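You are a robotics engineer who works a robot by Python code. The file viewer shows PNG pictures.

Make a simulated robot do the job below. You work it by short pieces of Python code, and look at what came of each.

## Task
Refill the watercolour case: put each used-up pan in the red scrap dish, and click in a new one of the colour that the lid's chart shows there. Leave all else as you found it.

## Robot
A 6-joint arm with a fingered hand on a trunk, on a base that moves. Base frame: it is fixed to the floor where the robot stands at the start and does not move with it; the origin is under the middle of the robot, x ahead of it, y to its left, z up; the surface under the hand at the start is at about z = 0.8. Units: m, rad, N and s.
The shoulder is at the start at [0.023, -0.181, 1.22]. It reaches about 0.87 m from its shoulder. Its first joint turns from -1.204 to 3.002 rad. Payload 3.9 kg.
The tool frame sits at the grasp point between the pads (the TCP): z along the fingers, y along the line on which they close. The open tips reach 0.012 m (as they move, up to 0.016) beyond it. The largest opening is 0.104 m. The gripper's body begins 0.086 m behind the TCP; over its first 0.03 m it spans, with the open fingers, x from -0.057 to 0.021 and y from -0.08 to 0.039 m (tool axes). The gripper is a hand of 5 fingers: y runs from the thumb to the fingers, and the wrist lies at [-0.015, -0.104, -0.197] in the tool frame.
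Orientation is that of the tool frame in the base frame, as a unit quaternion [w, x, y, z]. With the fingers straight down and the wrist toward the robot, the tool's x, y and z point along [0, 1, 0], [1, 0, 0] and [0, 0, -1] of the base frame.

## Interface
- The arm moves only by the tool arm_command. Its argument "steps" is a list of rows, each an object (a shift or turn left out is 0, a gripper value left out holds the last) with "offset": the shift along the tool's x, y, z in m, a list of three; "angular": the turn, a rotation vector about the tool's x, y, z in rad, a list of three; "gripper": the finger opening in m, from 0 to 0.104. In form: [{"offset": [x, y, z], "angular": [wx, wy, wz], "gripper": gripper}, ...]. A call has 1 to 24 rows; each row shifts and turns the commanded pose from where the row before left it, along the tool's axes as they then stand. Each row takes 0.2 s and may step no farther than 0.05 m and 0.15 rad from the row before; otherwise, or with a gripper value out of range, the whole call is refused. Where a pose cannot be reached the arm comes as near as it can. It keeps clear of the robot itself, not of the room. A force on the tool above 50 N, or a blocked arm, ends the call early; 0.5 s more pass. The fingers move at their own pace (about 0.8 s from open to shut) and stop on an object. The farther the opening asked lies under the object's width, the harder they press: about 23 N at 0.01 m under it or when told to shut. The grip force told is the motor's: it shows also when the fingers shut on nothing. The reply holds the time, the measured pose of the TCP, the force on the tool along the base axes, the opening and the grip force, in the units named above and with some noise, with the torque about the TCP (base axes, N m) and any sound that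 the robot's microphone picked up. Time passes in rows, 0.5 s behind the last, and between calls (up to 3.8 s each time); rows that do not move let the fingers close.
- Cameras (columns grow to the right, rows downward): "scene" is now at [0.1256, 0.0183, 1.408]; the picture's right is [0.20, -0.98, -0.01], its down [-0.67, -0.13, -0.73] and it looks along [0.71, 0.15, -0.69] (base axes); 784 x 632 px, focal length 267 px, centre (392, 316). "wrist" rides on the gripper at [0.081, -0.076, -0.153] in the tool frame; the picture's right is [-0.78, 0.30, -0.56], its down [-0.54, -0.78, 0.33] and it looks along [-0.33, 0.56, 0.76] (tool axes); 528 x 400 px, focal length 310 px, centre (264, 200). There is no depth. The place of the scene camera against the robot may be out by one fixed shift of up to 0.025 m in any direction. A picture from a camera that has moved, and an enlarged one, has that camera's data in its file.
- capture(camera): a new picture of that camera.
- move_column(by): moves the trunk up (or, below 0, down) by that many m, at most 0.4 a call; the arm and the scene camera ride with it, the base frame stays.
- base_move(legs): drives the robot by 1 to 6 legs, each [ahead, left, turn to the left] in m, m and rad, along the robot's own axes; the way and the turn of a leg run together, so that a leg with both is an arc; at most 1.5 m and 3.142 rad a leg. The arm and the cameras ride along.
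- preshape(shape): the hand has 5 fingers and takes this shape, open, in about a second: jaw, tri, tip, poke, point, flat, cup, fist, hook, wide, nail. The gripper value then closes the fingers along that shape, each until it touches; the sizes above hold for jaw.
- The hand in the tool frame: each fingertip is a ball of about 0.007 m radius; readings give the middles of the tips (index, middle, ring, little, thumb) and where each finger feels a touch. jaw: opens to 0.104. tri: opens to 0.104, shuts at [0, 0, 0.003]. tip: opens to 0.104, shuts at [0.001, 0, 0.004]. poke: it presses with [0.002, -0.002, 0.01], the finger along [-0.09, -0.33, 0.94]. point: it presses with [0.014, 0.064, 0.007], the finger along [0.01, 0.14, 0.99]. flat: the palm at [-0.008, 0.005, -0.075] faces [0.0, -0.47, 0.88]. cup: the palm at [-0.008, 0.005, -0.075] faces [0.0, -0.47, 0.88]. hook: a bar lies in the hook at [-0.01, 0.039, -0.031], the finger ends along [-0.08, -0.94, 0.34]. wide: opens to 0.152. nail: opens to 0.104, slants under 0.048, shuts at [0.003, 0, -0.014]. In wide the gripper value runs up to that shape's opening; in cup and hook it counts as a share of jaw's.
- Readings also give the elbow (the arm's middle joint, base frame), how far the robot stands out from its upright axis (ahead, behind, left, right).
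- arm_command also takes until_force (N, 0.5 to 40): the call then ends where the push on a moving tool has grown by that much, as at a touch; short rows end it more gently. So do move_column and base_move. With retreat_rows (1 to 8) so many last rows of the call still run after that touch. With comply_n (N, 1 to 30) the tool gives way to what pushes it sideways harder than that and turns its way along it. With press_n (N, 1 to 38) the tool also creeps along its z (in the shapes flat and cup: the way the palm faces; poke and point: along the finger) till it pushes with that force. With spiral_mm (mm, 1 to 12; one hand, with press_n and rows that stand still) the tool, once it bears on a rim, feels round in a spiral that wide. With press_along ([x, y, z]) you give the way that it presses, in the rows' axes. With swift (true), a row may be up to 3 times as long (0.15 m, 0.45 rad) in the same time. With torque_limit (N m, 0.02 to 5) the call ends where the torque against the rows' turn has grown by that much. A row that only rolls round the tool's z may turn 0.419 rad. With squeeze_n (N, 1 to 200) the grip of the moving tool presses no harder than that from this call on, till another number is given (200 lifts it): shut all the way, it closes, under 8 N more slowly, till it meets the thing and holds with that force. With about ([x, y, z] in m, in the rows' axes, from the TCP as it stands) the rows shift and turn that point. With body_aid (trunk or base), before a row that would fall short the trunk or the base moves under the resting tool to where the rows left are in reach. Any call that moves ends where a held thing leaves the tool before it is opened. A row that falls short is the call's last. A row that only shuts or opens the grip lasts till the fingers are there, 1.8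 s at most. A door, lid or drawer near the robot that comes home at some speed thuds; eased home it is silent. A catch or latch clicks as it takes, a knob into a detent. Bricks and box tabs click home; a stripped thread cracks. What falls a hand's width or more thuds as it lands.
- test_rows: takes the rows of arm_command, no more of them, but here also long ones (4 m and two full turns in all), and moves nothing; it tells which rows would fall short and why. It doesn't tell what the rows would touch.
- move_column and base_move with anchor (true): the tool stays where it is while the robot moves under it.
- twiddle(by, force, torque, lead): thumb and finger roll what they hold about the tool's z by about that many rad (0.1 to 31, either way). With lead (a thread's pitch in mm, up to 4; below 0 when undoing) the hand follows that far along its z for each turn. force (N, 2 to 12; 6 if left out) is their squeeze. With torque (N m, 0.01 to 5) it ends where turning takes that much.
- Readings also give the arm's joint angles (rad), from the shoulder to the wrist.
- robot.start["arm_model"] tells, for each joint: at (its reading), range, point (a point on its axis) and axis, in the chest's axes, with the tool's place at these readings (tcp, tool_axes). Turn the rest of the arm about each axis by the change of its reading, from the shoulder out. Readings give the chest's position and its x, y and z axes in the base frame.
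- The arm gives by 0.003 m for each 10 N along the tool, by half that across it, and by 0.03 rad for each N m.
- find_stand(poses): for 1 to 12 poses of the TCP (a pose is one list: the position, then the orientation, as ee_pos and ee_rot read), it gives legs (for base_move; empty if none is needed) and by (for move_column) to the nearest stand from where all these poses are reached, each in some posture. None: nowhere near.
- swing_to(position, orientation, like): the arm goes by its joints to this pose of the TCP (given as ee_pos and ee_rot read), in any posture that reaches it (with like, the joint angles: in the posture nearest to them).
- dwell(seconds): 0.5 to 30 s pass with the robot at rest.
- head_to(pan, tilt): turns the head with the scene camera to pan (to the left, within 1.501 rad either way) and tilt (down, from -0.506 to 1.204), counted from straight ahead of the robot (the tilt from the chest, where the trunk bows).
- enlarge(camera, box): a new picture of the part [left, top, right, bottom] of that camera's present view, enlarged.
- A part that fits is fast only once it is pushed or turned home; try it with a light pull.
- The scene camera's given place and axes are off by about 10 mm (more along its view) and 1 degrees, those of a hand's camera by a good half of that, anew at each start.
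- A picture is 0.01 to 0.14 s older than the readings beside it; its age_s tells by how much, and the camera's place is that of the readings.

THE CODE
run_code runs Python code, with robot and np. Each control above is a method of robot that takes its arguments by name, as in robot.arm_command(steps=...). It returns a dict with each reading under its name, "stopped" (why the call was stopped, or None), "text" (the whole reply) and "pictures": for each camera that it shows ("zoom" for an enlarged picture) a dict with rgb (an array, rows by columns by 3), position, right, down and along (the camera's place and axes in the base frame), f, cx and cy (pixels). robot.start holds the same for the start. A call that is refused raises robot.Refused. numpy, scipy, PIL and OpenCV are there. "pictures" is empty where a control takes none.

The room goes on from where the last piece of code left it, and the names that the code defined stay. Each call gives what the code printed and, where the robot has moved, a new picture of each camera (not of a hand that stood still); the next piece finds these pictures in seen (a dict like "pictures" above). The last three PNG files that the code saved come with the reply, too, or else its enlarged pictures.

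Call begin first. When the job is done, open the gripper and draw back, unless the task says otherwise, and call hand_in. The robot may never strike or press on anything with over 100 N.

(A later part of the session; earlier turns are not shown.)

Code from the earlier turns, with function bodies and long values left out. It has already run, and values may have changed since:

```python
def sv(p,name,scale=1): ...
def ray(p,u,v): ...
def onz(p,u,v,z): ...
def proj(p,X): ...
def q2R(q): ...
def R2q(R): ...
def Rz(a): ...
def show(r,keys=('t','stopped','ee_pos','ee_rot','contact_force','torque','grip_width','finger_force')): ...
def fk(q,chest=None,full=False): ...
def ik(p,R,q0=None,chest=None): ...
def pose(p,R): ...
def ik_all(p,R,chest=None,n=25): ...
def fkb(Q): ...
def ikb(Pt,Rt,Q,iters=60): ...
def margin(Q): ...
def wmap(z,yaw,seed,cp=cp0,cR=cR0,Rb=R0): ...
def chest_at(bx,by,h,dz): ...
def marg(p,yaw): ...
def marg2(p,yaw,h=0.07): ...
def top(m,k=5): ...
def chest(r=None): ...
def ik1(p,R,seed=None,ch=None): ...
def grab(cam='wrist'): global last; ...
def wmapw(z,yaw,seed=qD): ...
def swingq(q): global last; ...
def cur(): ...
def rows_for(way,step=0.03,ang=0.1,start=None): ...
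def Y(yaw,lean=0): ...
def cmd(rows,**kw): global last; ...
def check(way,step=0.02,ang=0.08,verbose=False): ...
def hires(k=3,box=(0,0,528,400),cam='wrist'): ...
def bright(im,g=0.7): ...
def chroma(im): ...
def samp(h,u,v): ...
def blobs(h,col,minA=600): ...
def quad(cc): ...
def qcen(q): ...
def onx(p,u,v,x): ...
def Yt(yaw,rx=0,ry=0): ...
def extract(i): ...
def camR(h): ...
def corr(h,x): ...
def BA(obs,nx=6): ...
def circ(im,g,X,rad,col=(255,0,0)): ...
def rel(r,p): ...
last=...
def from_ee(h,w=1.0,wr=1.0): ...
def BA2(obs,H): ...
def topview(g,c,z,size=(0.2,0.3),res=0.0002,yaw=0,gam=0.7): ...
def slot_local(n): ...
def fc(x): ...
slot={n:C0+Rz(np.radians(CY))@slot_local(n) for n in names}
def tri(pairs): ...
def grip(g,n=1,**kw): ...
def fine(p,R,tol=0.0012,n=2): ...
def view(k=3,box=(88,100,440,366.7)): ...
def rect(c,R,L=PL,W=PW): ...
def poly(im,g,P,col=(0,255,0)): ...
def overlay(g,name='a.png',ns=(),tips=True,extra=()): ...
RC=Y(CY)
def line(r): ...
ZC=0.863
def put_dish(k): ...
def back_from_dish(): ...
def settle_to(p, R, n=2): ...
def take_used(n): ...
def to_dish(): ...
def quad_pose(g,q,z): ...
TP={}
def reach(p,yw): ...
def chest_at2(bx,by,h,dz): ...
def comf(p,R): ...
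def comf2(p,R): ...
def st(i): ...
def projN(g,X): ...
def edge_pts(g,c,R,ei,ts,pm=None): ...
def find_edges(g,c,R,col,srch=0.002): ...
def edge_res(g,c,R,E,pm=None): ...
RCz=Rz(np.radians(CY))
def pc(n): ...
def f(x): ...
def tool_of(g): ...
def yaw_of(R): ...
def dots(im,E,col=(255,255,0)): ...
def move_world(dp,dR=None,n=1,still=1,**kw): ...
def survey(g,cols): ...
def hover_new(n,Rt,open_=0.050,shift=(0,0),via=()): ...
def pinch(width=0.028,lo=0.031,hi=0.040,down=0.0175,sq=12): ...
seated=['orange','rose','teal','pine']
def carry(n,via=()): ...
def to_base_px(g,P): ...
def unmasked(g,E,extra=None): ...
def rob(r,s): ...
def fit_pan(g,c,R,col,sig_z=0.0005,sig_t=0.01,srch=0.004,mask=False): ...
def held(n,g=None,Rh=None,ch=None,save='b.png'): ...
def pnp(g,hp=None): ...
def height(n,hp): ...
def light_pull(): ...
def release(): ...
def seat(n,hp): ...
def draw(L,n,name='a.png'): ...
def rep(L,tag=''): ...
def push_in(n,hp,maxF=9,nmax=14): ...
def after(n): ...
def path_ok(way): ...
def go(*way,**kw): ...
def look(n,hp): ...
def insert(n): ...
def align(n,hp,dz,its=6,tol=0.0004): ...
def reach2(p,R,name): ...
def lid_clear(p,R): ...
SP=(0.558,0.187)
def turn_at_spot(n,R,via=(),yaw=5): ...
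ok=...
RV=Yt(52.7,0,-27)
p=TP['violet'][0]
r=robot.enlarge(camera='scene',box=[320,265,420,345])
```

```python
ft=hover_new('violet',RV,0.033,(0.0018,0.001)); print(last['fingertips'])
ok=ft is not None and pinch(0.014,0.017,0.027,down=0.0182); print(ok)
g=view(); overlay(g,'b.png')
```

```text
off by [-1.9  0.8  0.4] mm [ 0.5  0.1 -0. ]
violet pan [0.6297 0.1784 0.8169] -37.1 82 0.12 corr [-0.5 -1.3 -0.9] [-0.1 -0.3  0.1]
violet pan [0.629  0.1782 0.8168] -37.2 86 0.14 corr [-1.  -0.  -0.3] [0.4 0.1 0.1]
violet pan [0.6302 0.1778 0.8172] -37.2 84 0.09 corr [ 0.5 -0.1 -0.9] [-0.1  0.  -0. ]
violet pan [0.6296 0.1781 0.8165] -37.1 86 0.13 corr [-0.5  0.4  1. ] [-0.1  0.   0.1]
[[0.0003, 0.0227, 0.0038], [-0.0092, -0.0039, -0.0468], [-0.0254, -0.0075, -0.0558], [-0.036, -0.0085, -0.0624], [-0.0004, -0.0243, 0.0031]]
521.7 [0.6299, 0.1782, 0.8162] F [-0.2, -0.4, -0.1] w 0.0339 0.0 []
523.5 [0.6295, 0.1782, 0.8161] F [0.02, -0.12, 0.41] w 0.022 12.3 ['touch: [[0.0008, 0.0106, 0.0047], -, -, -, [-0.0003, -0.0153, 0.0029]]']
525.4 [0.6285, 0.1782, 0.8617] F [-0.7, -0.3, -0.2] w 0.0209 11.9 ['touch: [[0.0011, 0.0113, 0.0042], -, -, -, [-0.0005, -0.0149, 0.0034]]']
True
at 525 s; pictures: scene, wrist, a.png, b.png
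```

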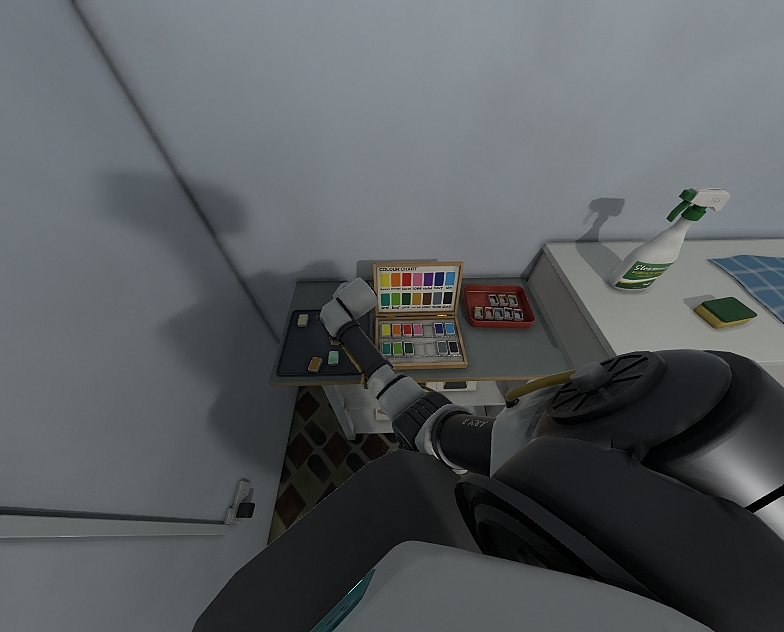

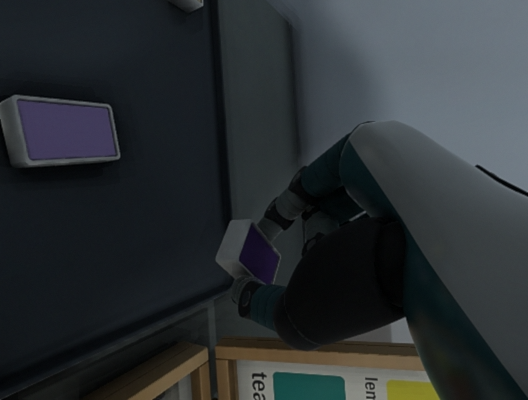

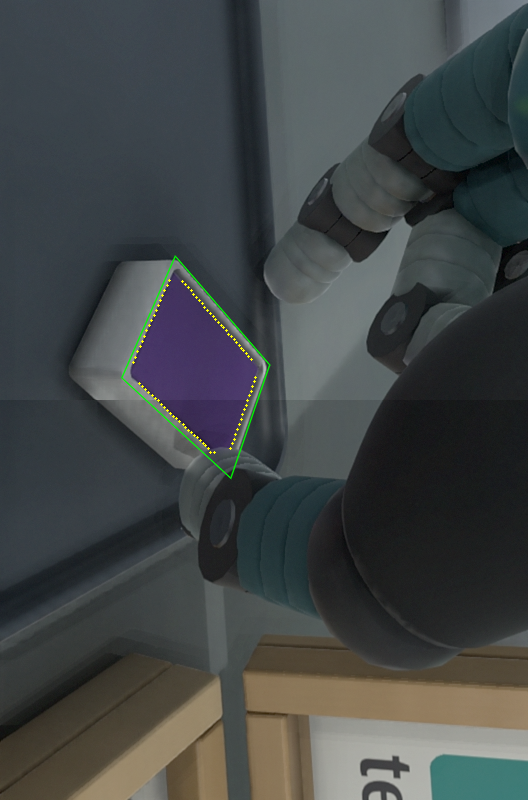

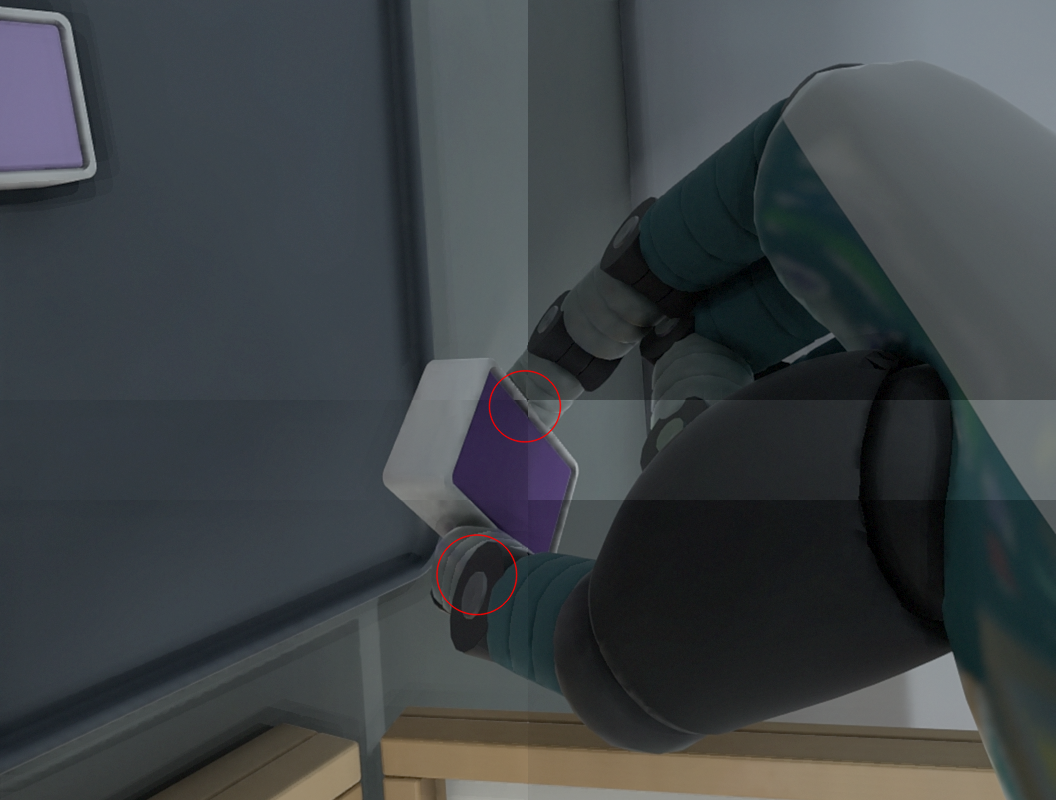

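```python
ok=turn_at_spot('violet',Yt(95,0,-27),via=[((0.585,0.205,ZC),RV)])
if ok: ft=hover_new('violet',Y(TP['violet'][1]),0.048)
```

```text
STOPPED: stopped in row 9: the force on the tool changed by as much as was asked; the commanded pose now lies on the row's line, as far along as the tool got
532.5 [0.5594, 0.1858, 0.817] F [-0.2, -0.3, 0.2] w 0.0214 12.0 ['touch: [[-0.0001, 0.0109, 0.0041], -, -, -, [0.0001, -0.0153, 0.0029]]']
534.1 [0.5595, 0.1859, 0.8171] F [-0.25, -0.14, 0.16] w 0.0367 0.2 []
535.8 [0.5587, 0.1871, 0.8603] F [-1.1, 0.0, 0.0] w 0.0367 0.0 []
violet [0.5587 0.1842 0.817 ] 5.4 was [0.6295 0.1781 0.8182] -37.3
violet pan [0.5583 0.1845 0.8171] 5.2 88 0.1 corr [-0.3  0.6 -0.6] [0.3 0.  0.1]
violet pan [0.5582 0.1846 0.8169] 5.3 87 0.09 corr [-0.6 -0.1  0. ] [-0.2 -0.  -0.3]
at 543 s; pictures: scene, wrist, b.png, a.png
```

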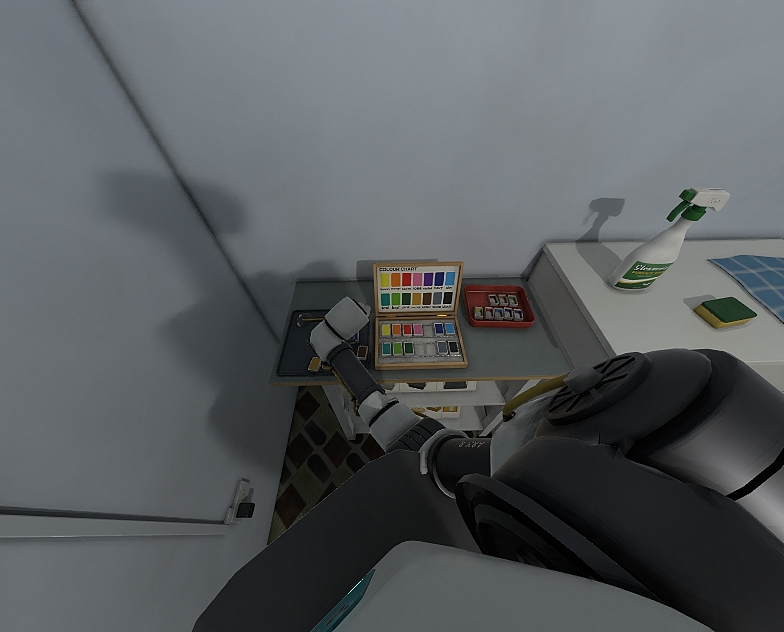

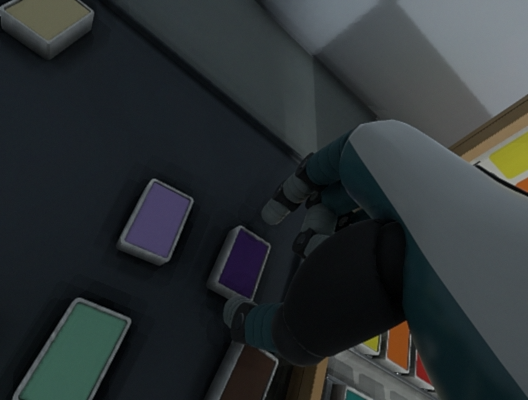

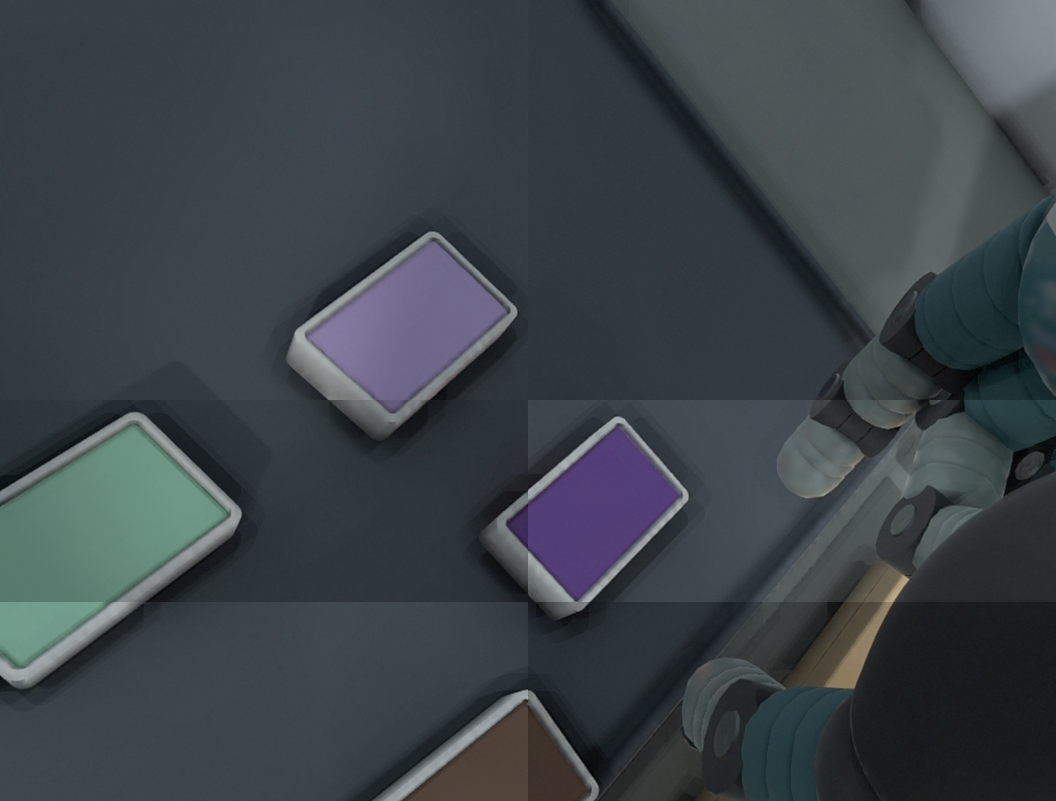

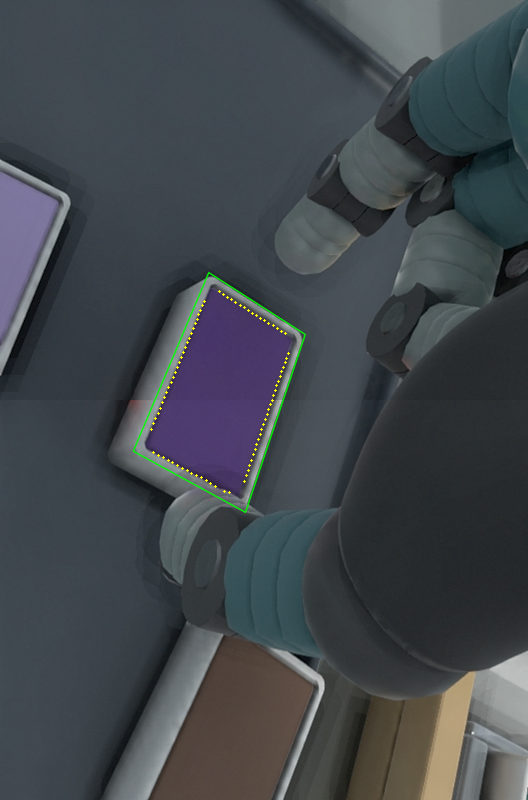

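```python
ok=pinch(); print(ok)
if ok:
    hp=held('violet',save=None)
    carry('violet',via=[((0.56,0.02,ZC),Y(4))]); ok=insert('violet')
```

```text
544.3 [0.5583, 0.1866, 0.8173] F [-0.2, 0.2, 0.7] w 0.047 0.0 []
546.1 [0.5582, 0.1867, 0.8174] F [0.04, -0.02, 0.17] w 0.0342 12.2 ['touch: [[0.0001, 0.019, 0.0033], -, -, -, [-0.0003, -0.0213, 0.0035]]']
547.9 [0.5584, 0.1863, 0.8634] F [0.2, -1.1, -0.4] w 0.0344 11.9 ['touch: [[0.0002, 0.0184, 0.0039], -, -, -, [0.001, -0.0211, 0.0035]]']
True
held violet [-0.44 -0.39  1.79] rot about tool [-0.3 -0.2  0.3] [17, 3, 27, 26] 0.2
  off by [-0.9 -0.8  1.9] mm [-0.1 -0.1  0. ]
551.0 [0.5841, -0.0405, 0.8504] F [0.6, 0.3, -0.5] w 0.0343 11.9 ['touch: [[-0.0001, 0.0187, 0.0031], -, -, -, [0.0005, -0.0212, 0.0027]]']
held violet [-0.95 -0.34  1.78] rot about tool [-0.1 -0.7 -0.7] [17, 3, 27, 26] 0.21
   align bottom [-0.31 -1.33 19.44] rot [-1.3  0.   0.4]
   align bottom [ 0.14  0.16 16.26] rot [-0.7  0.1 -0.1]
   align bottom [ 0.11  0.15 16.28] rot [-0.7  0.1 -0.1]
   align bottom [ 0.74 -0.7   5.8 ] rot [-0.4  0.2 -0.7]
   align bottom [ 0.3  -0.48  5.35] rot [-0.4  0.2 -0.8]
   align bottom [-0.71 -0.12  5.47] rot [-0.4  0.1 -0.7]
   align bottom [-0.32 -0.04  4.97] rot [-0.5  0.2 -0.7]
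556.4 [0.5835, -0.0385, 0.8335] F [0.07, 0.31, -0.39] w 0.0344 12.0 ['touch: [[0.0003, 0.019, 0.0041], -, -, -, [0.0004, -0.0208, 0.0026]]']
   push bottom [-0.49  0.17  4.34] rot [-0.5  0.2 -0.7]
557.3 [0.584, -0.0382, 0.8331] F [0.04, -0.09, -0.2] w 0.0344 12.2 ['touch: [[-0.0002, 0.0192, 0.0037], -, -, -, [0.0, -0.0203, 0.0038]]']
   push bottom [0.1  0.38 3.86] rot [-0.5  0.3 -0.8]
558.2 [0.5835, -0.0392, 0.8315] F [0.31, -0.6, 0.37] w 0.0344 12.2 ['touch: [[-0.0003, 0.0185, 0.0039], -, -, -, [-0.0004, -0.0217, 0.004]]']
   push bottom [-0.48  0.36  2.5 ] rot [-0.1  0.2 -0.5]
559.1 [0.5839, -0.0392, 0.8313] F [0.28, -0.51, 0.4] w 0.0344 12.1 ['touch: [[0.0005, 0.0184, 0.0037], -, -, -, [0.0002, -0.0214, 0.0031]]']
   push bottom [-0.11  0.26  2.27] rot [-0.3  0.3 -0.4]
560.0 [0.5844, -0.0393, 0.8299] F [-0.06, 0.2, -0.2] w 0.0337 11.5 ['touch: [[-0.0001, 0.0195, 0.004], -, -, -, [0.0001, -0.0204, 0.0026]]']
   push bottom [ 0.23 -0.37  0.77] rot [-0.2  0.2 -0.8]
560.9 [0.5848, -0.0401, 0.8314] F [-0.51, -0.5, 1.63] w 0.033 11.5 ['touch: [[0.0002, 0.0188, 0.0037], -, -, -, [0.0008, -0.021, 0.0027]]']
   push bottom [ 0.   -0.22  0.03] rot [-0.9 -0.3 -1.3]
561.8 [0.5844, -0.0399, 0.8312] F [0.64, -0.35, 2.44] w 0.0335 11.8 ['touch: [[-0.0002, 0.0186, 0.0049], -, -, -, [0.0004, -0.0215, 0.0025]]', 'heard: snap']
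562.7 [0.5847, -0.0398, 0.831] F [-0.9, -1.19, 4.63] w 0.0336 12.7 ['touch: [[-0.0003, 0.019, 0.005], -, -, -, [0.0002, -0.0208, 0.0026]]']
snap True
   end bottom [ 0.06 -0.44 -0.43] rot [-1.1  0.  -1.3]
563.8 [0.5844, -0.0398, 0.8312] F [0.84, -0.75, 1.87] w 0.0336 12.1 ['touch: [[0.0, 0.019, 0.0046], -, -, -, [0.0004, -0.0206, 0.0025]]']
564.9 [0.5845, -0.0397, 0.8312] F [-0.41, -0.59, 1.28] w 0.0335 11.8 ['touch: [[0.0002, 0.0188, 0.005], -, -, -, [-0.0004, -0.021, 0.0022]]']
566.0 [0.5844, -0.0397, 0.8292] F [0.67, 0.08, -0.85] w 0.0332 11.8 ['touch: [[-0.0004, 0.02, 0.0038], -, -, -, [0.0004, -0.0206, 0.0025]]']
567.1 [0.5844, -0.0396, 0.8293] F [0.43, -0.06, -0.99] w 0.0332 11.9 ['touch: [[-0.0002, 0.02, 0.0039], -, -, -, [0.0, -0.022, 0.0029]]']
568.2 [0.5847, -0.04, 0.8295] F [-1.12, 1.57, -3.04] w 0.0335 12.3 ['touch: [[0.0002, 0.0187, 0.0039], -, -, -, [-0.0005, -0.0217, 0.0037]]']
568.9 [0.5846, -0.0398, 0.8294] F [-0.56, 0.85, -2.42] w 0.0335 11.5 ['touch: [[0.0001, 0.0188, 0.0045], -, -, -, [-0.0004, -0.0215, 0.0026]]']
holds True
570.4 [0.5844, -0.0395, 0.8296] F [-0.02, 0.15, -0.8] w 0.0463 0.0 []
572.4 [0.5816, -0.0404, 0.8645] F [0.2, -0.7, 0.8] w 0.0463 0.0 []
seated violet [-0.04 -0.14 -0.16] [-0.5  0.2 -1.3]
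at 572 s; pictures: scene, wrist, a.png, b.png
```

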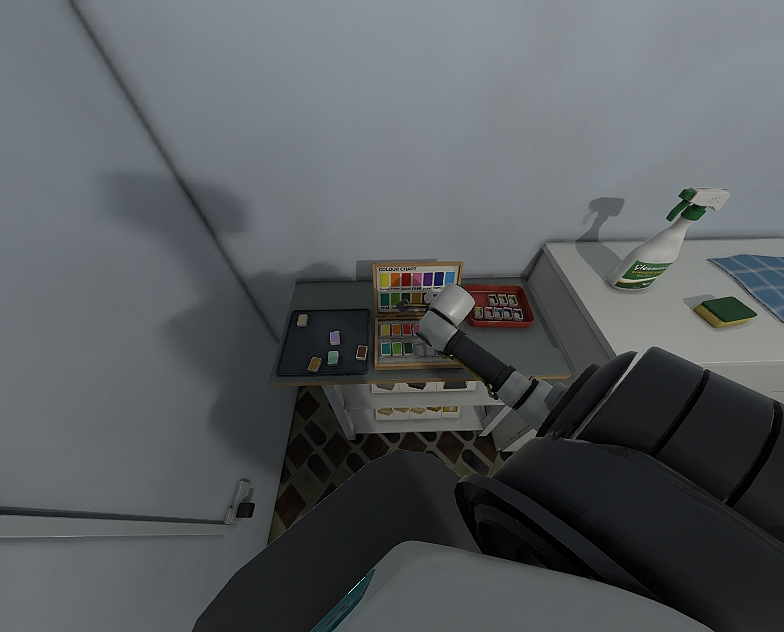

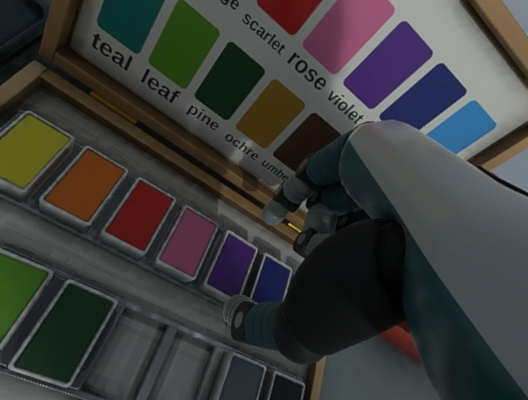

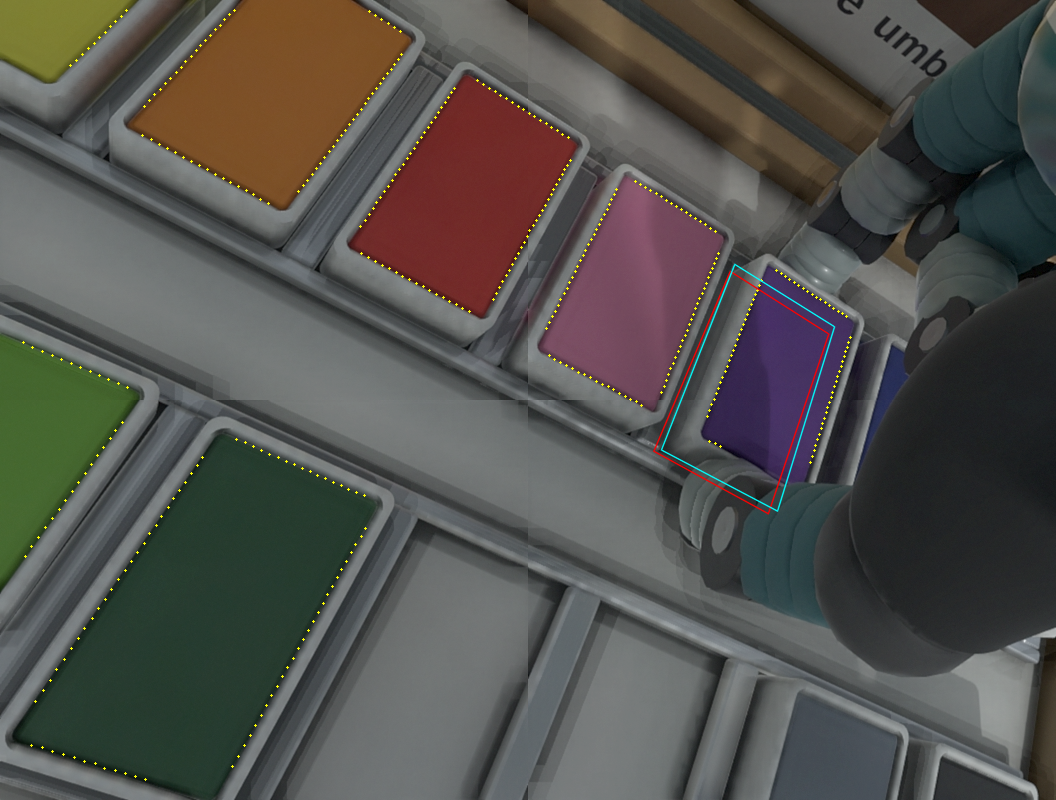

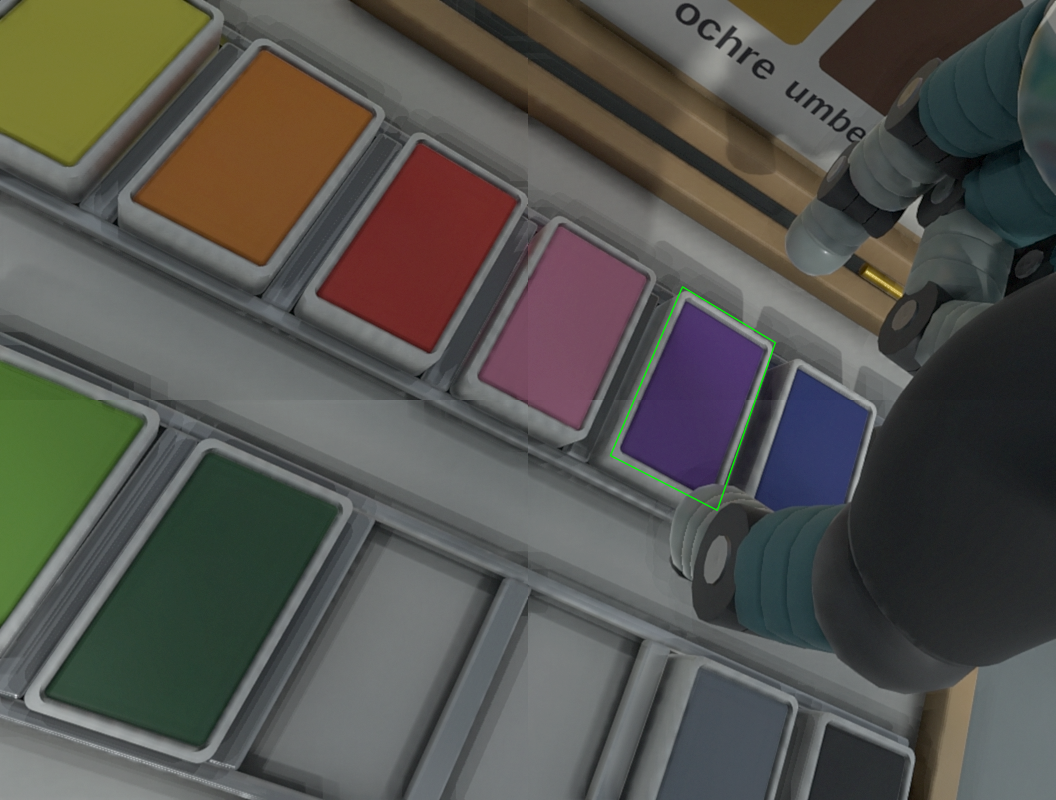

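```python
seated.remove('violet'); seated.remove('leaf')
ft=hover_new('ochre',Y(80.7),0.033,(0,0.001),via=[((0.545,0.1,ZC),Y(30)),((0.50,0.22,ZC),Y(70))]); print(last['fingertips'])
ok=ft is not None and pinch(0.014,0.017,0.027,down=0.018); print(ok)
if ok:
    ok=turn_at_spot('ochre',Y(95))
    if ok: ft=hover_new('ochre',Y(TP['ochre'][1]),0.048)
```

```text
off by [2.6 1.6 3.4] mm [ 0.1 -0.1 -0.2]
  off by [-1.  -0.3 -3.2] mm [0.1 0.2 0.4]
ochre pan [0.4577 0.2807 0.8165] -9.2 88 0.14 corr [0.2 0.7 2.2] [-0.1 -0.1 -0.2]
ochre pan [0.4588 0.2806 0.8173] -9.2 80 0.09 corr [-0.2  0.2 -1. ] [-0.2 -0.  -0.2]
ochre pan [0.4586 0.2806 0.8171] -9.2 80 0.08 corr [-0.1 -0.2 -0.1] [0.4 0.  0.4]
ochre pan [0.4589 0.2808 0.8167] -9.1 78 0.09 corr [ 0.5 -0.3  0.5] [-0.2 -0.2 -0.2]
[[-0.0003, 0.0244, 0.0039], [-0.0087, -0.003, -0.0478], [-0.0253, -0.0075, -0.0556], [-0.036, -0.0081, -0.0624], [0.0006, -0.0236, 0.0041]]
581.5 [0.4576, 0.2815, 0.8172] F [-0.7, 0.6, 0.7] w 0.0321 0.0 []
583.2 [0.4577, 0.2812, 0.8171] F [0.04, 0.01, 0.1] w 0.0215 11.8 ['touch: [[0.0004, 0.0132, 0.0038], -, -, -, [0.0003, -0.0125, 0.0027]]']
585.1 [0.4587, 0.2811, 0.8618] F [-0.4, 0.3, -0.3] w 0.0215 11.9 ['touch: [[0.0011, 0.0125, 0.0042], -, -, -, [-0.0007, -0.0124, 0.0028]]']
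True
STOPPED: stopped in row 9: the force on the tool changed by as much as was asked; the commanded pose now lies on the row's line, as far along as the tool got
590.2 [0.5593, 0.1871, 0.8168] F [-1.0, 0.1, 0.7] w 0.0222 12.0 ['touch: [[0.0005, 0.012, 0.0038], -, -, -, [0.0008, -0.0144, 0.003]]']
592.4 [0.5582, 0.1861, 0.8157] F [-0.07, -0.04, 0.02] w 0.0376 0.0 []
594.3 [0.5577, 0.1861, 0.8621] F [-0.2, 0.6, -0.7] w 0.0376 0.0 []
ochre [0.5591 0.1862 0.817 ] 4.2 was [0.4585 0.2801 0.8182] -9.3
ochre pan [0.5592 0.1856 0.8174] 4.4 88 0.09 corr [0.1 0.9 0.3] [0.4 0.3 0. ]
ochre pan [0.5603 0.1856 0.8166] 4.2 88 0.08 corr [-0.1  0.1  0.6] [-0.2 -0.3 -0.2]
at 601 s; pictures: scene, wrist, b.png, a.png
```

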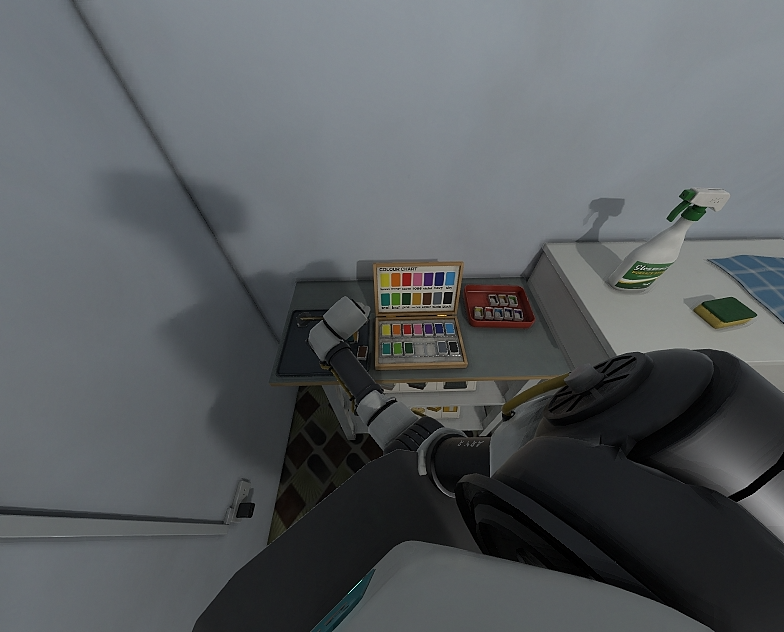

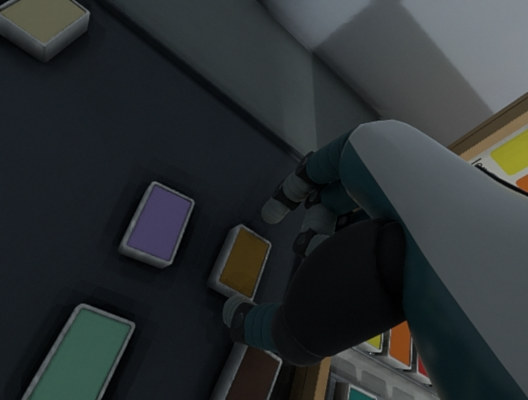

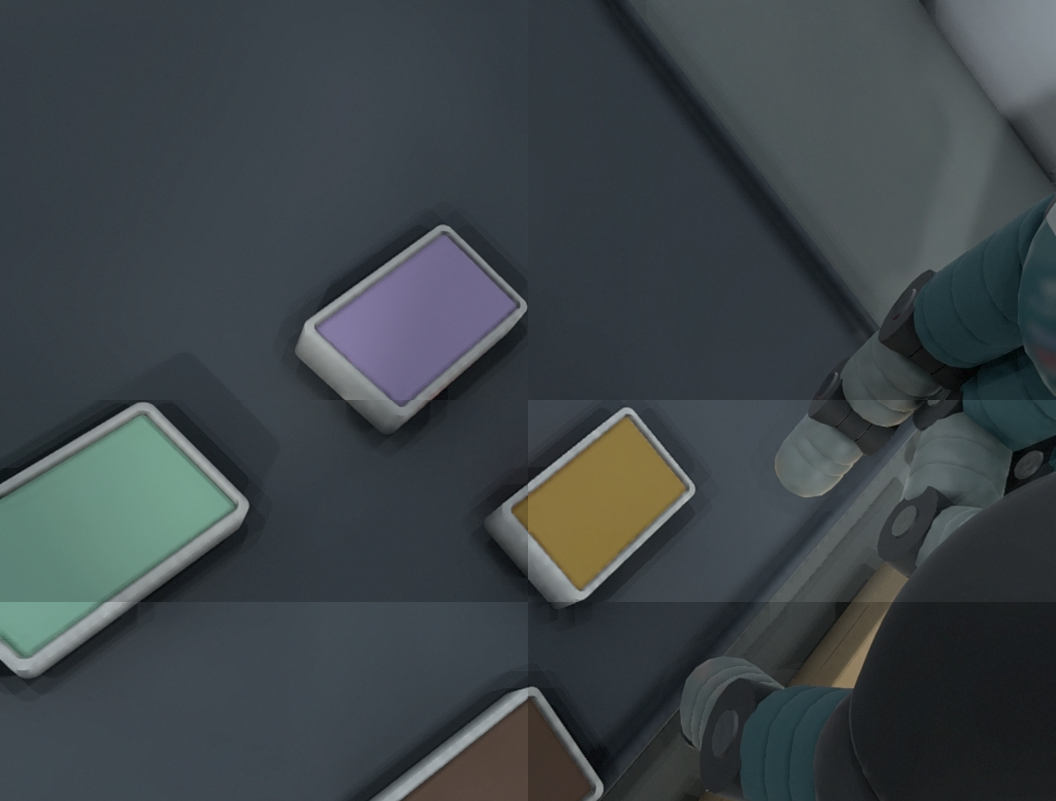

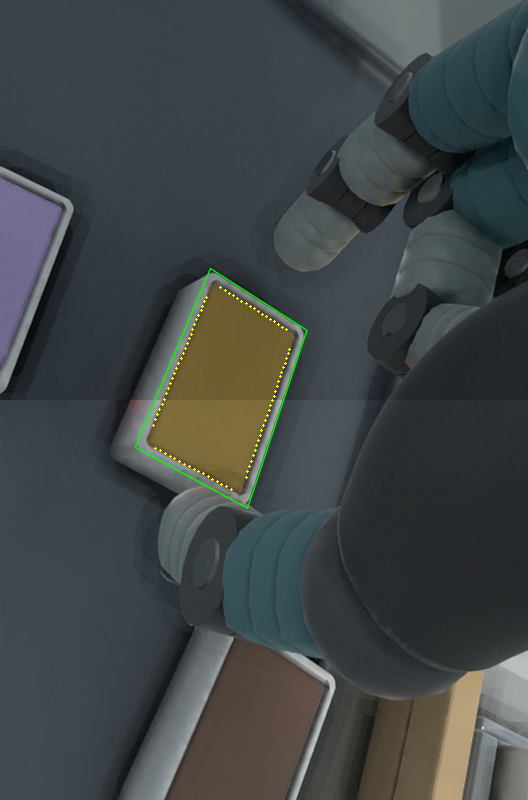

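```python
ok=pinch(); print(ok)
if ok:
    hp=held('ochre',save=None)
    carry('ochre',via=[((0.54,0.06,ZC),Y(4))]); ok=insert('ochre')
if ok:
    go(((0.53,0.1,ZC),Y(12)))
    for y in [-2.7,2,6,10,14]: reach2(TP['umber'][0],Y(y),'umber yaw %d'%y)
```

```text
602.1 [0.5579, 0.1868, 0.8186] F [0.8, -0.3, -0.8] w 0.048 0.1 []
603.7 [0.558, 0.187, 0.8186] F [-0.26, -0.11, 0.0] w 0.0348 11.6 ['touch: [[0.0003, 0.0185, 0.0039], -, -, -, [-0.0007, -0.0225, 0.0031]]']
605.6 [0.5587, 0.1852, 0.8628] F [-0.1, 0.1, -0.2] w 0.0335 12.7 ['touch: [[-0.0002, 0.0179, 0.004], -, -, -, [-0.0002, -0.022, 0.0033]]']
True
held ochre [-1.88 -1.51  1.93] rot about tool [-0.3 -0.4  0.3] [17, 1, 27, 24] 0.24
  off by [ 0.6  1.2 -1.8] mm [-0.3  0.3 -0.1]
  off by [-0.8 -0.3  1.9] mm [-0.2 -0.2 -0.1]
609.8 [0.5144, -0.0126, 0.8519] F [-0.5, 0.1, 0.5] w 0.0343 12.0 ['touch: [[0.0009, 0.0175, 0.0037], -, -, -, [-0.0001, -0.0217, 0.0029]]']
held ochre [-2.01 -1.71  1.77] rot about tool [-0.5 -0.3 -1.7] [17, 0, 27, 24] 0.22
   align bottom [-2.24 -0.36 22.57] rot [-1.1  0.   1. ]
   align bottom [-0.38  0.64 16.67] rot [ 0.   0.  -1.3]
   align bottom [-0.38  0.63 16.64] rot [ 0.   0.1 -1.3]
   align bottom [-0.12  0.33  5.77] rot [ 0.1 -0.1 -0.8]
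612.8 [0.5166, -0.0117, 0.8337] F [-0.22, 0.04, -0.46] w 0.0344 11.5 ['touch: [[0.0003, 0.0182, 0.0038], -, -, -, [0.0015, -0.0226, 0.0028]]']
   push bottom [-0.02 -0.69  4.47] rot [ 0.2 -0.1 -0.8]
613.7 [0.5176, -0.0107, 0.8341] F [0.05, -0.13, -0.19] w 0.0343 12.3 ['touch: [[-0.0004, 0.018, 0.004], -, -, -, [0.0001, -0.0216, 0.0027]]']
   push bottom [ 0.35 -0.07  4.1 ] rot [-0.1  0.1 -0.2]
614.6 [0.5165, -0.0113, 0.8326] F [-0.39, 0.04, -0.54] w 0.0343 11.8 ['touch: [[0.0, 0.0182, 0.0048], -, -, -, [-0.0002, -0.022, 0.003]]']
   push bottom [ 0.   -0.34  3.42] rot [-0.2 -0.1  0.6]
615.5 [0.5173, -0.0105, 0.833] F [-0.41, 0.27, 0.35] w 0.0343 11.6 ['touch: [[0.0006, 0.0183, 0.0033], -, -, -, [-0.0007, -0.0224, 0.0031]]']
   push bottom [ 0.19 -0.19  2.1 ] rot [-0.1 -0.1  0.1]
616.4 [0.516, -0.0115, 0.8304] F [-0.13, -0.03, 0.04] w 0.0343 11.7 ['touch: [[0.0002, 0.0183, 0.0042], -, -, -, [-0.0004, -0.0217, 0.0026]]']
   push bottom [-0.38 -0.16  0.6 ] rot [-0.1  0.1  0. ]
617.3 [0.5175, -0.0122, 0.83] F [-0.19, -0.09, 1.29] w 0.0344 12.0 ['touch: [[0.0006, 0.0181, 0.0048], -, -, -, [-0.0011, -0.0222, 0.0031]]']
   push bottom [-0.04 -0.23  0.02] rot [-0.6 -0.   0.1]
618.2 [0.5174, -0.0123, 0.83] F [0.27, -0.09, 1.8] w 0.0344 11.8 ['touch: [[0.0003, 0.0171, 0.0048], -, -, -, [0.0001, -0.0227, 0.0023]]']
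   push bottom [-0.07 -0.29  0.04] rot [-0.7  0.   0.1]
619.1 [0.5176, -0.0102, 0.8289] F [-0.54, -1.49, 5.16] w 0.0339 12.5 ['touch: [[-0.0009, 0.019, 0.0042], -, -, -, [-0.0007, -0.0215, 0.0032]]', 'heard: snap']
snap True
   end bottom [-0.04 -0.06 -0.09] rot [-0.8 -0.   0.3]
620.2 [0.5176, -0.0105, 0.8292] F [-0.4, -0.19, 1.81] w 0.0335 12.4 ['touch: [[0.0004, 0.0184, 0.0054], -, -, -, [0.0007, -0.0221, 0.0026]]']
621.3 [0.5175, -0.0101, 0.8293] F [0.12, -2.14, 1.32] w 0.0335 11.7 ['touch: [[-0.0002, 0.018, 0.0054], -, -, -, [-0.0005, -0.0229, 0.0025]]']
622.4 [0.5171, -0.0122, 0.83] F [-0.39, -1.24, -1.5] w 0.0328 12.0 ['touch: [[0.0001, 0.0176, 0.004], -, -, -, [0.0, -0.0223, 0.0035]]']
623.1 [0.517, -0.0119, 0.8299] F [-0.36, -2.06, -0.13] w 0.0328 12.2 ['touch: [[0.0002, 0.0186, 0.0041], -, -, -, [0.0009, -0.0216, 0.0029]]']
holds True
624.7 [0.5169, -0.0087, 0.8317] F [-0.07, -0.48, -0.13] w 0.0466 0.0 []
626.4 [0.5156, -0.0105, 0.8639] F [-0.7, 0.2, 0.1] w 0.0466 0.0 []
seated ochre [-0.34  0.29  0.77] [-0.2  0.3  0.2]
  off by [ 2.1 -1.6 -1. ] mm [0.1 0.2 0.3]
umber yaw -2 [ 0.06 -0.14  0.    1.52 -0.61 -1.13  0.86] 0.0 would fall short: row 2, 3, 4, 5 (row 2: the arm would meet the robot's body; short by 0.016 m and 0.07 rad; another posture of the arm reaches the last pose; with body_aid the robot looks for a place from which the rows are in reach)
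False
umber yaw 2 [ 0.05 -0.13  0.    1.54 -0.55 -1.1   0.76] 0.0 would fall short: row 2, 3, 4, 5 (row 2: the arm would meet the robot's body; short by 0.014 m and 0.035 rad; no clear posture reaches the last pose from here; it does with the base 0.071 m ahead and 0.071 to the left; it does with the tool turned by [0.0, 0.262, 0.0] rad about the base axes; with body_aid the robot looks for a place from which the rows are in reach)
False
umber yaw 6 [ 0.04 -0.11  0.    1.56 -0.5  -1.08  0.68] 0.0 would fall short: row 2, 3, 4, 5 (row 2: the arm would meet the robot's body; short by 0.012 m and 0.017 rad; no clear posture reaches the last pose from here; it does with the base 0.071 m ahead and 0.071 to the left; it does with the tool turned by [-0.035, 0.262, 0.0] rad about the base axes; with body_aid the robot looks for a place from which the rows are in reach)
False
umber yaw 10 [ 0.03 -0.1   0.    1.58 -0.45 -1.06  0.6 ] 0.0 would fall short: row 2, 3, 4, 5 (row 2: the arm would meet the robot's body; short by 0.01 m and 0.0 rad; no clear posture reaches the last pose from here; it does with the base 0.071 m ahead and 0.071 to the left; it does with the tool turned by [-0.052, 0.262, 0.0] rad about the base axes; with body_aid the robot looks for a place from which the rows are in reach)
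False
umber yaw 14 [ 0.02 -0.08  0.    1.6  -0.39 -1.05  0.52] 0.0 would fall short: row 2, 3, 4, 5 (row 2: the arm would meet the robot's body; short by 0.006 m and 0.0 rad; the last pose is in reach with the trunk moved by -0.25 m; with body_aid the robot looks for a place from which the rows are in reach)
False
at 628 s; pictures: scene, wrist, a.png, b.png
```

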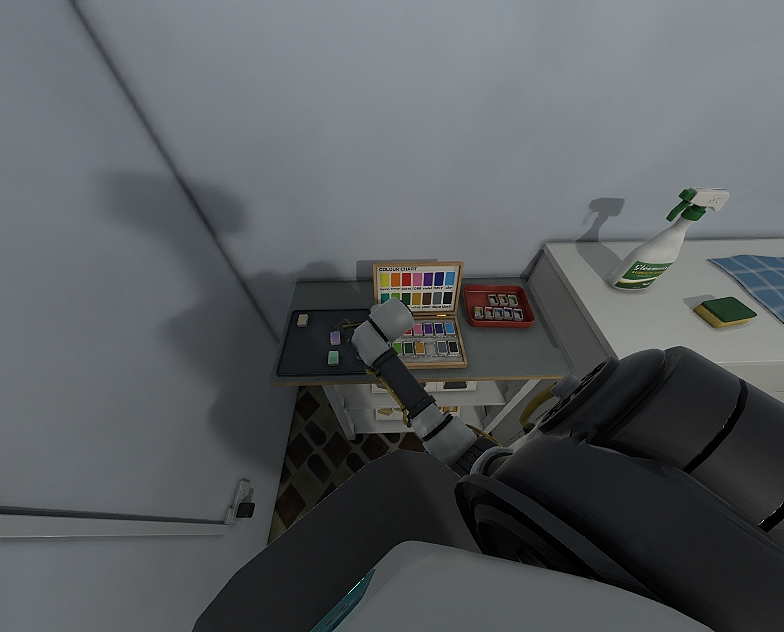

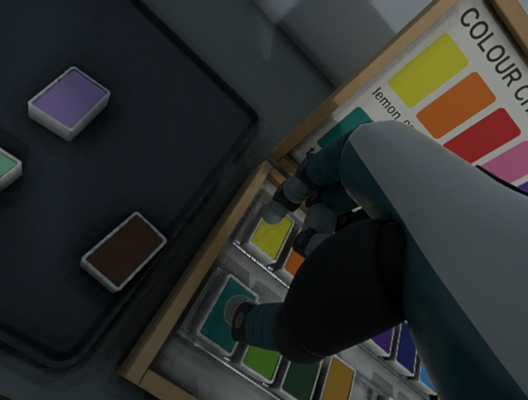

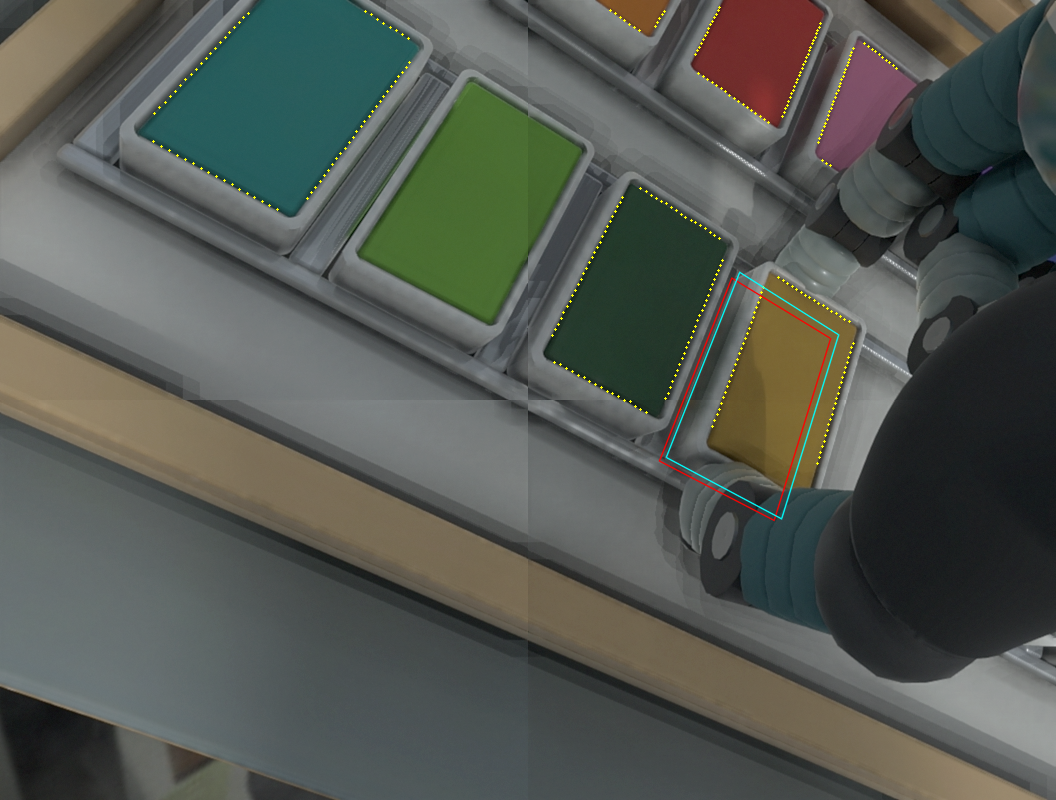

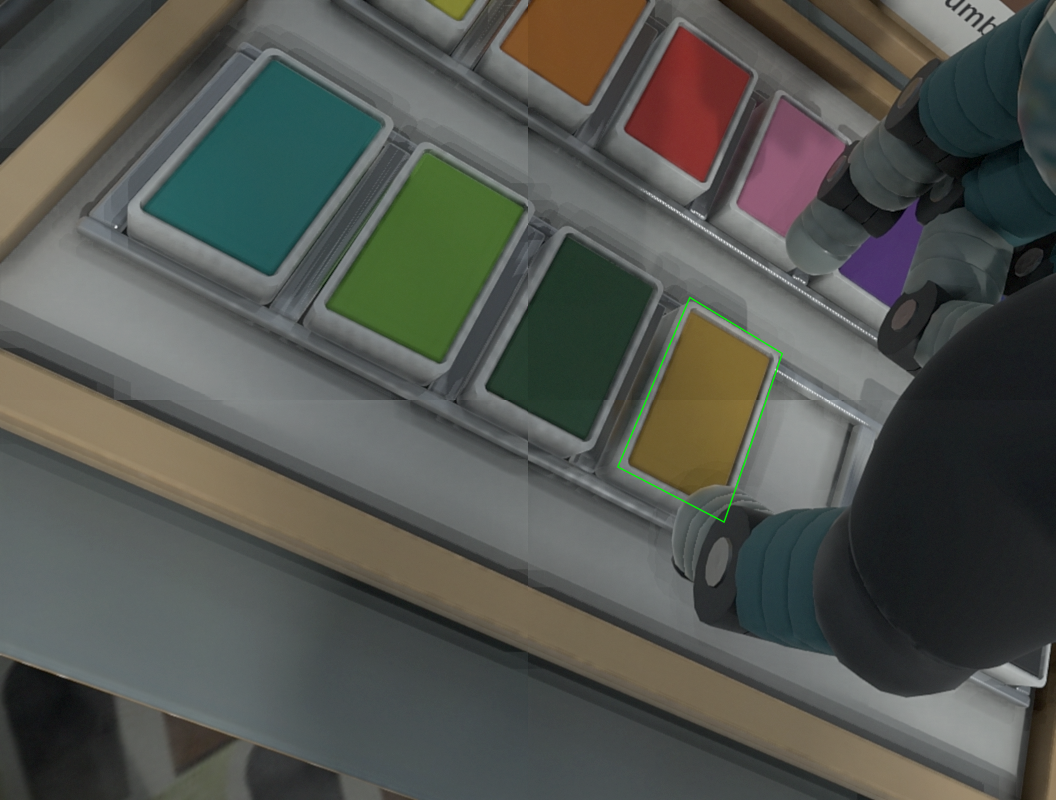

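```python
go(((0.54,0.09,0.89),Y(10)))
r=robot.base_move(legs=[[0,0,0.15]],anchor=True); last=r; print(r['text'])
g,Es=pnp(view(3,(0,133.3,352,400)))
reach2(TP['umber'][0],Y(-2.7),'umber'); reach2(slot['umber'],RC,'slot')
```

```text
t: 630.4
ee_pos: [0.5383, 0.0893, 0.8892]
ee_rot: [0.003, 0.643, 0.766, 0.0]
contact_force: [0.0, 0.4, -0.2]
torque: [-0.03, -0.03, -0.01]
grip_width: 0.0469
finger_force: 0.1
shape: tip
fingertips: [[-0.0001, 0.0301, 0.0043], [-0.0089, -0.0033, -0.0472], [-0.0249, -0.0071, -0.055], [-0.0374, -0.0077, -0.0616], [0.0002, -0.0319, 0.0033]]
joint angles: [-0.14, 0.34, 0.0, 1.951, -0.122, -1.332, 0.801]
elbow: [0.215, -0.1513, 1.0241]
trunk travel left (down, up): [-0.439, 0.018]
robot x, y, heading: [0.0024, 0.0502, 0.845]
stands out: [0.436, 0.318, 0.284, 0.439]
chest position: [-0.0166, 0.0242, 1.3356]
chest axes: [[0.6653, 0.7465, -0.0012], [-0.7465, 0.6653, 0.003], [0.003, -0.0011, 1.0]]
head pan, tilt: [-0.651, 0.901]
  pnp {'orange': 88, 'teal': 88, 'pine': 57, 'lemon': 88, 'ochre': 44} [-0.7  1.3 -0.4  0.3 -0.6  0.1] 0.2
umber [-0.02 -0.    0.    1.62 -0.53 -1.21  0.98] 0.0 would fall short: row 4, 5 (row 4: the arm would meet the robot's body; short by 0.021 m and 0.0 rad; the last pose is in reach with the trunk moved by -0.1 m; with body_aid the robot looks for a place from which the rows are in reach)
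False
slot [-0.57  0.63  0.    1.88 -0.1  -0.96  1.26] 0.0 True
at 630 s; pictures: scene, wrist, 1896_zoom.png, 1897_zoom.png, 1898_zoom.png
```

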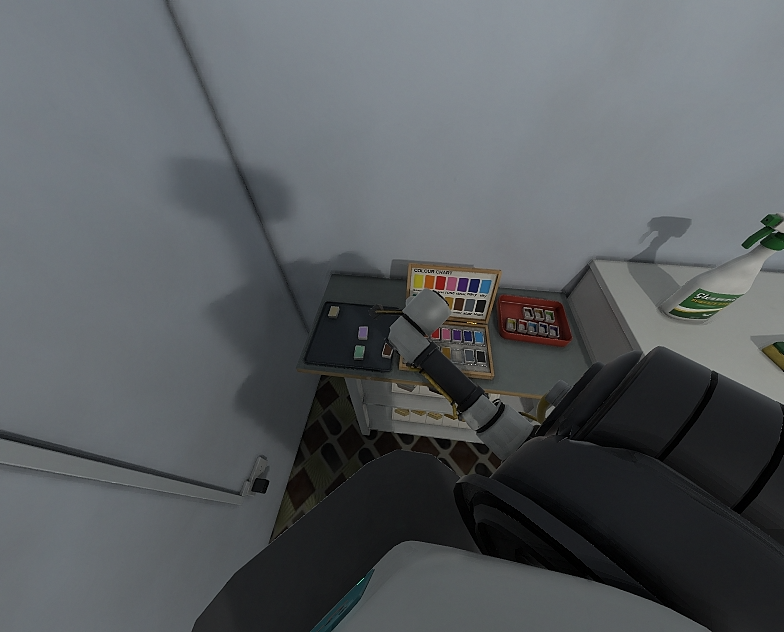

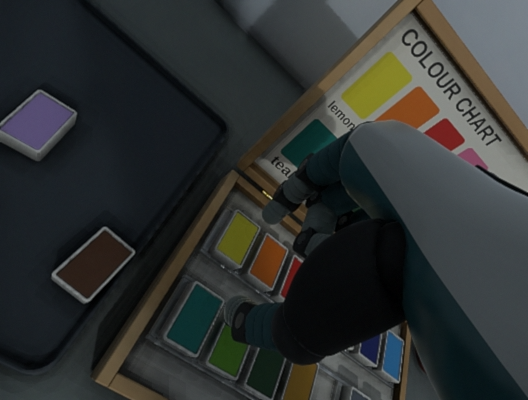

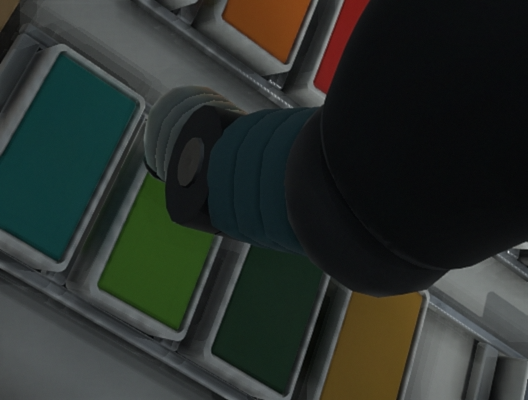

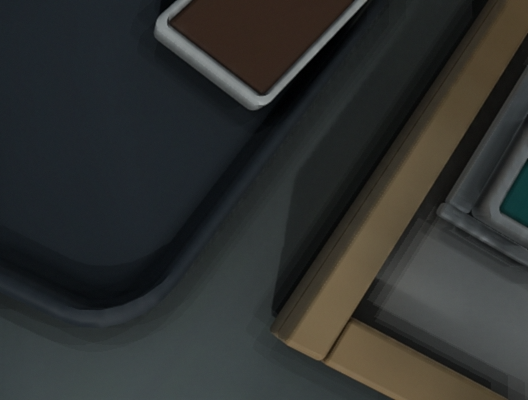

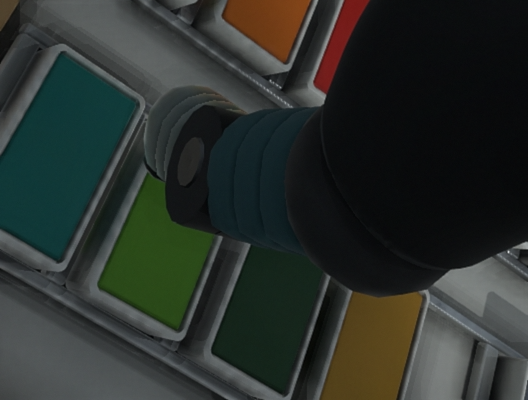

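```python
r=robot.base_move(legs=[[0,0,0.13]],anchor=True); last=r; show(r,('stopped','ee_pos','robot x, y, heading','joint angles','stands out'))
reach2(TP['umber'][0],Y(-2.7),'umber'); reach2(slot['umber'],RC,'slot')
```

```text
{'stopped': None, 'ee_pos': [0.5392, 0.0891, 0.8896], 'robot x, y, heading': [-0.0014, 0.0507, 0.973], 'joint angles': [-0.353, 0.59, 0.0, 2.037, -0.031, -1.304, 1.117], 'stands out': [0.38, 0.317, 0.284, 0.483]}
umber [-0.13  0.13  0.    1.71 -0.44 -1.27  1.13] 0.0 True
slot [-0.82  0.82  0.    1.9  -0.16 -0.9   1.66] 0.0 would fall short: row 5 (row 5: the arm can't take that pose from this posture; short by 0.02 m and 0.017 rad; another posture of the arm reaches the last pose; with body_aid the robot looks for a place from which the rows are in reach)
False
at 632 s; pictures: scene, wrist
```

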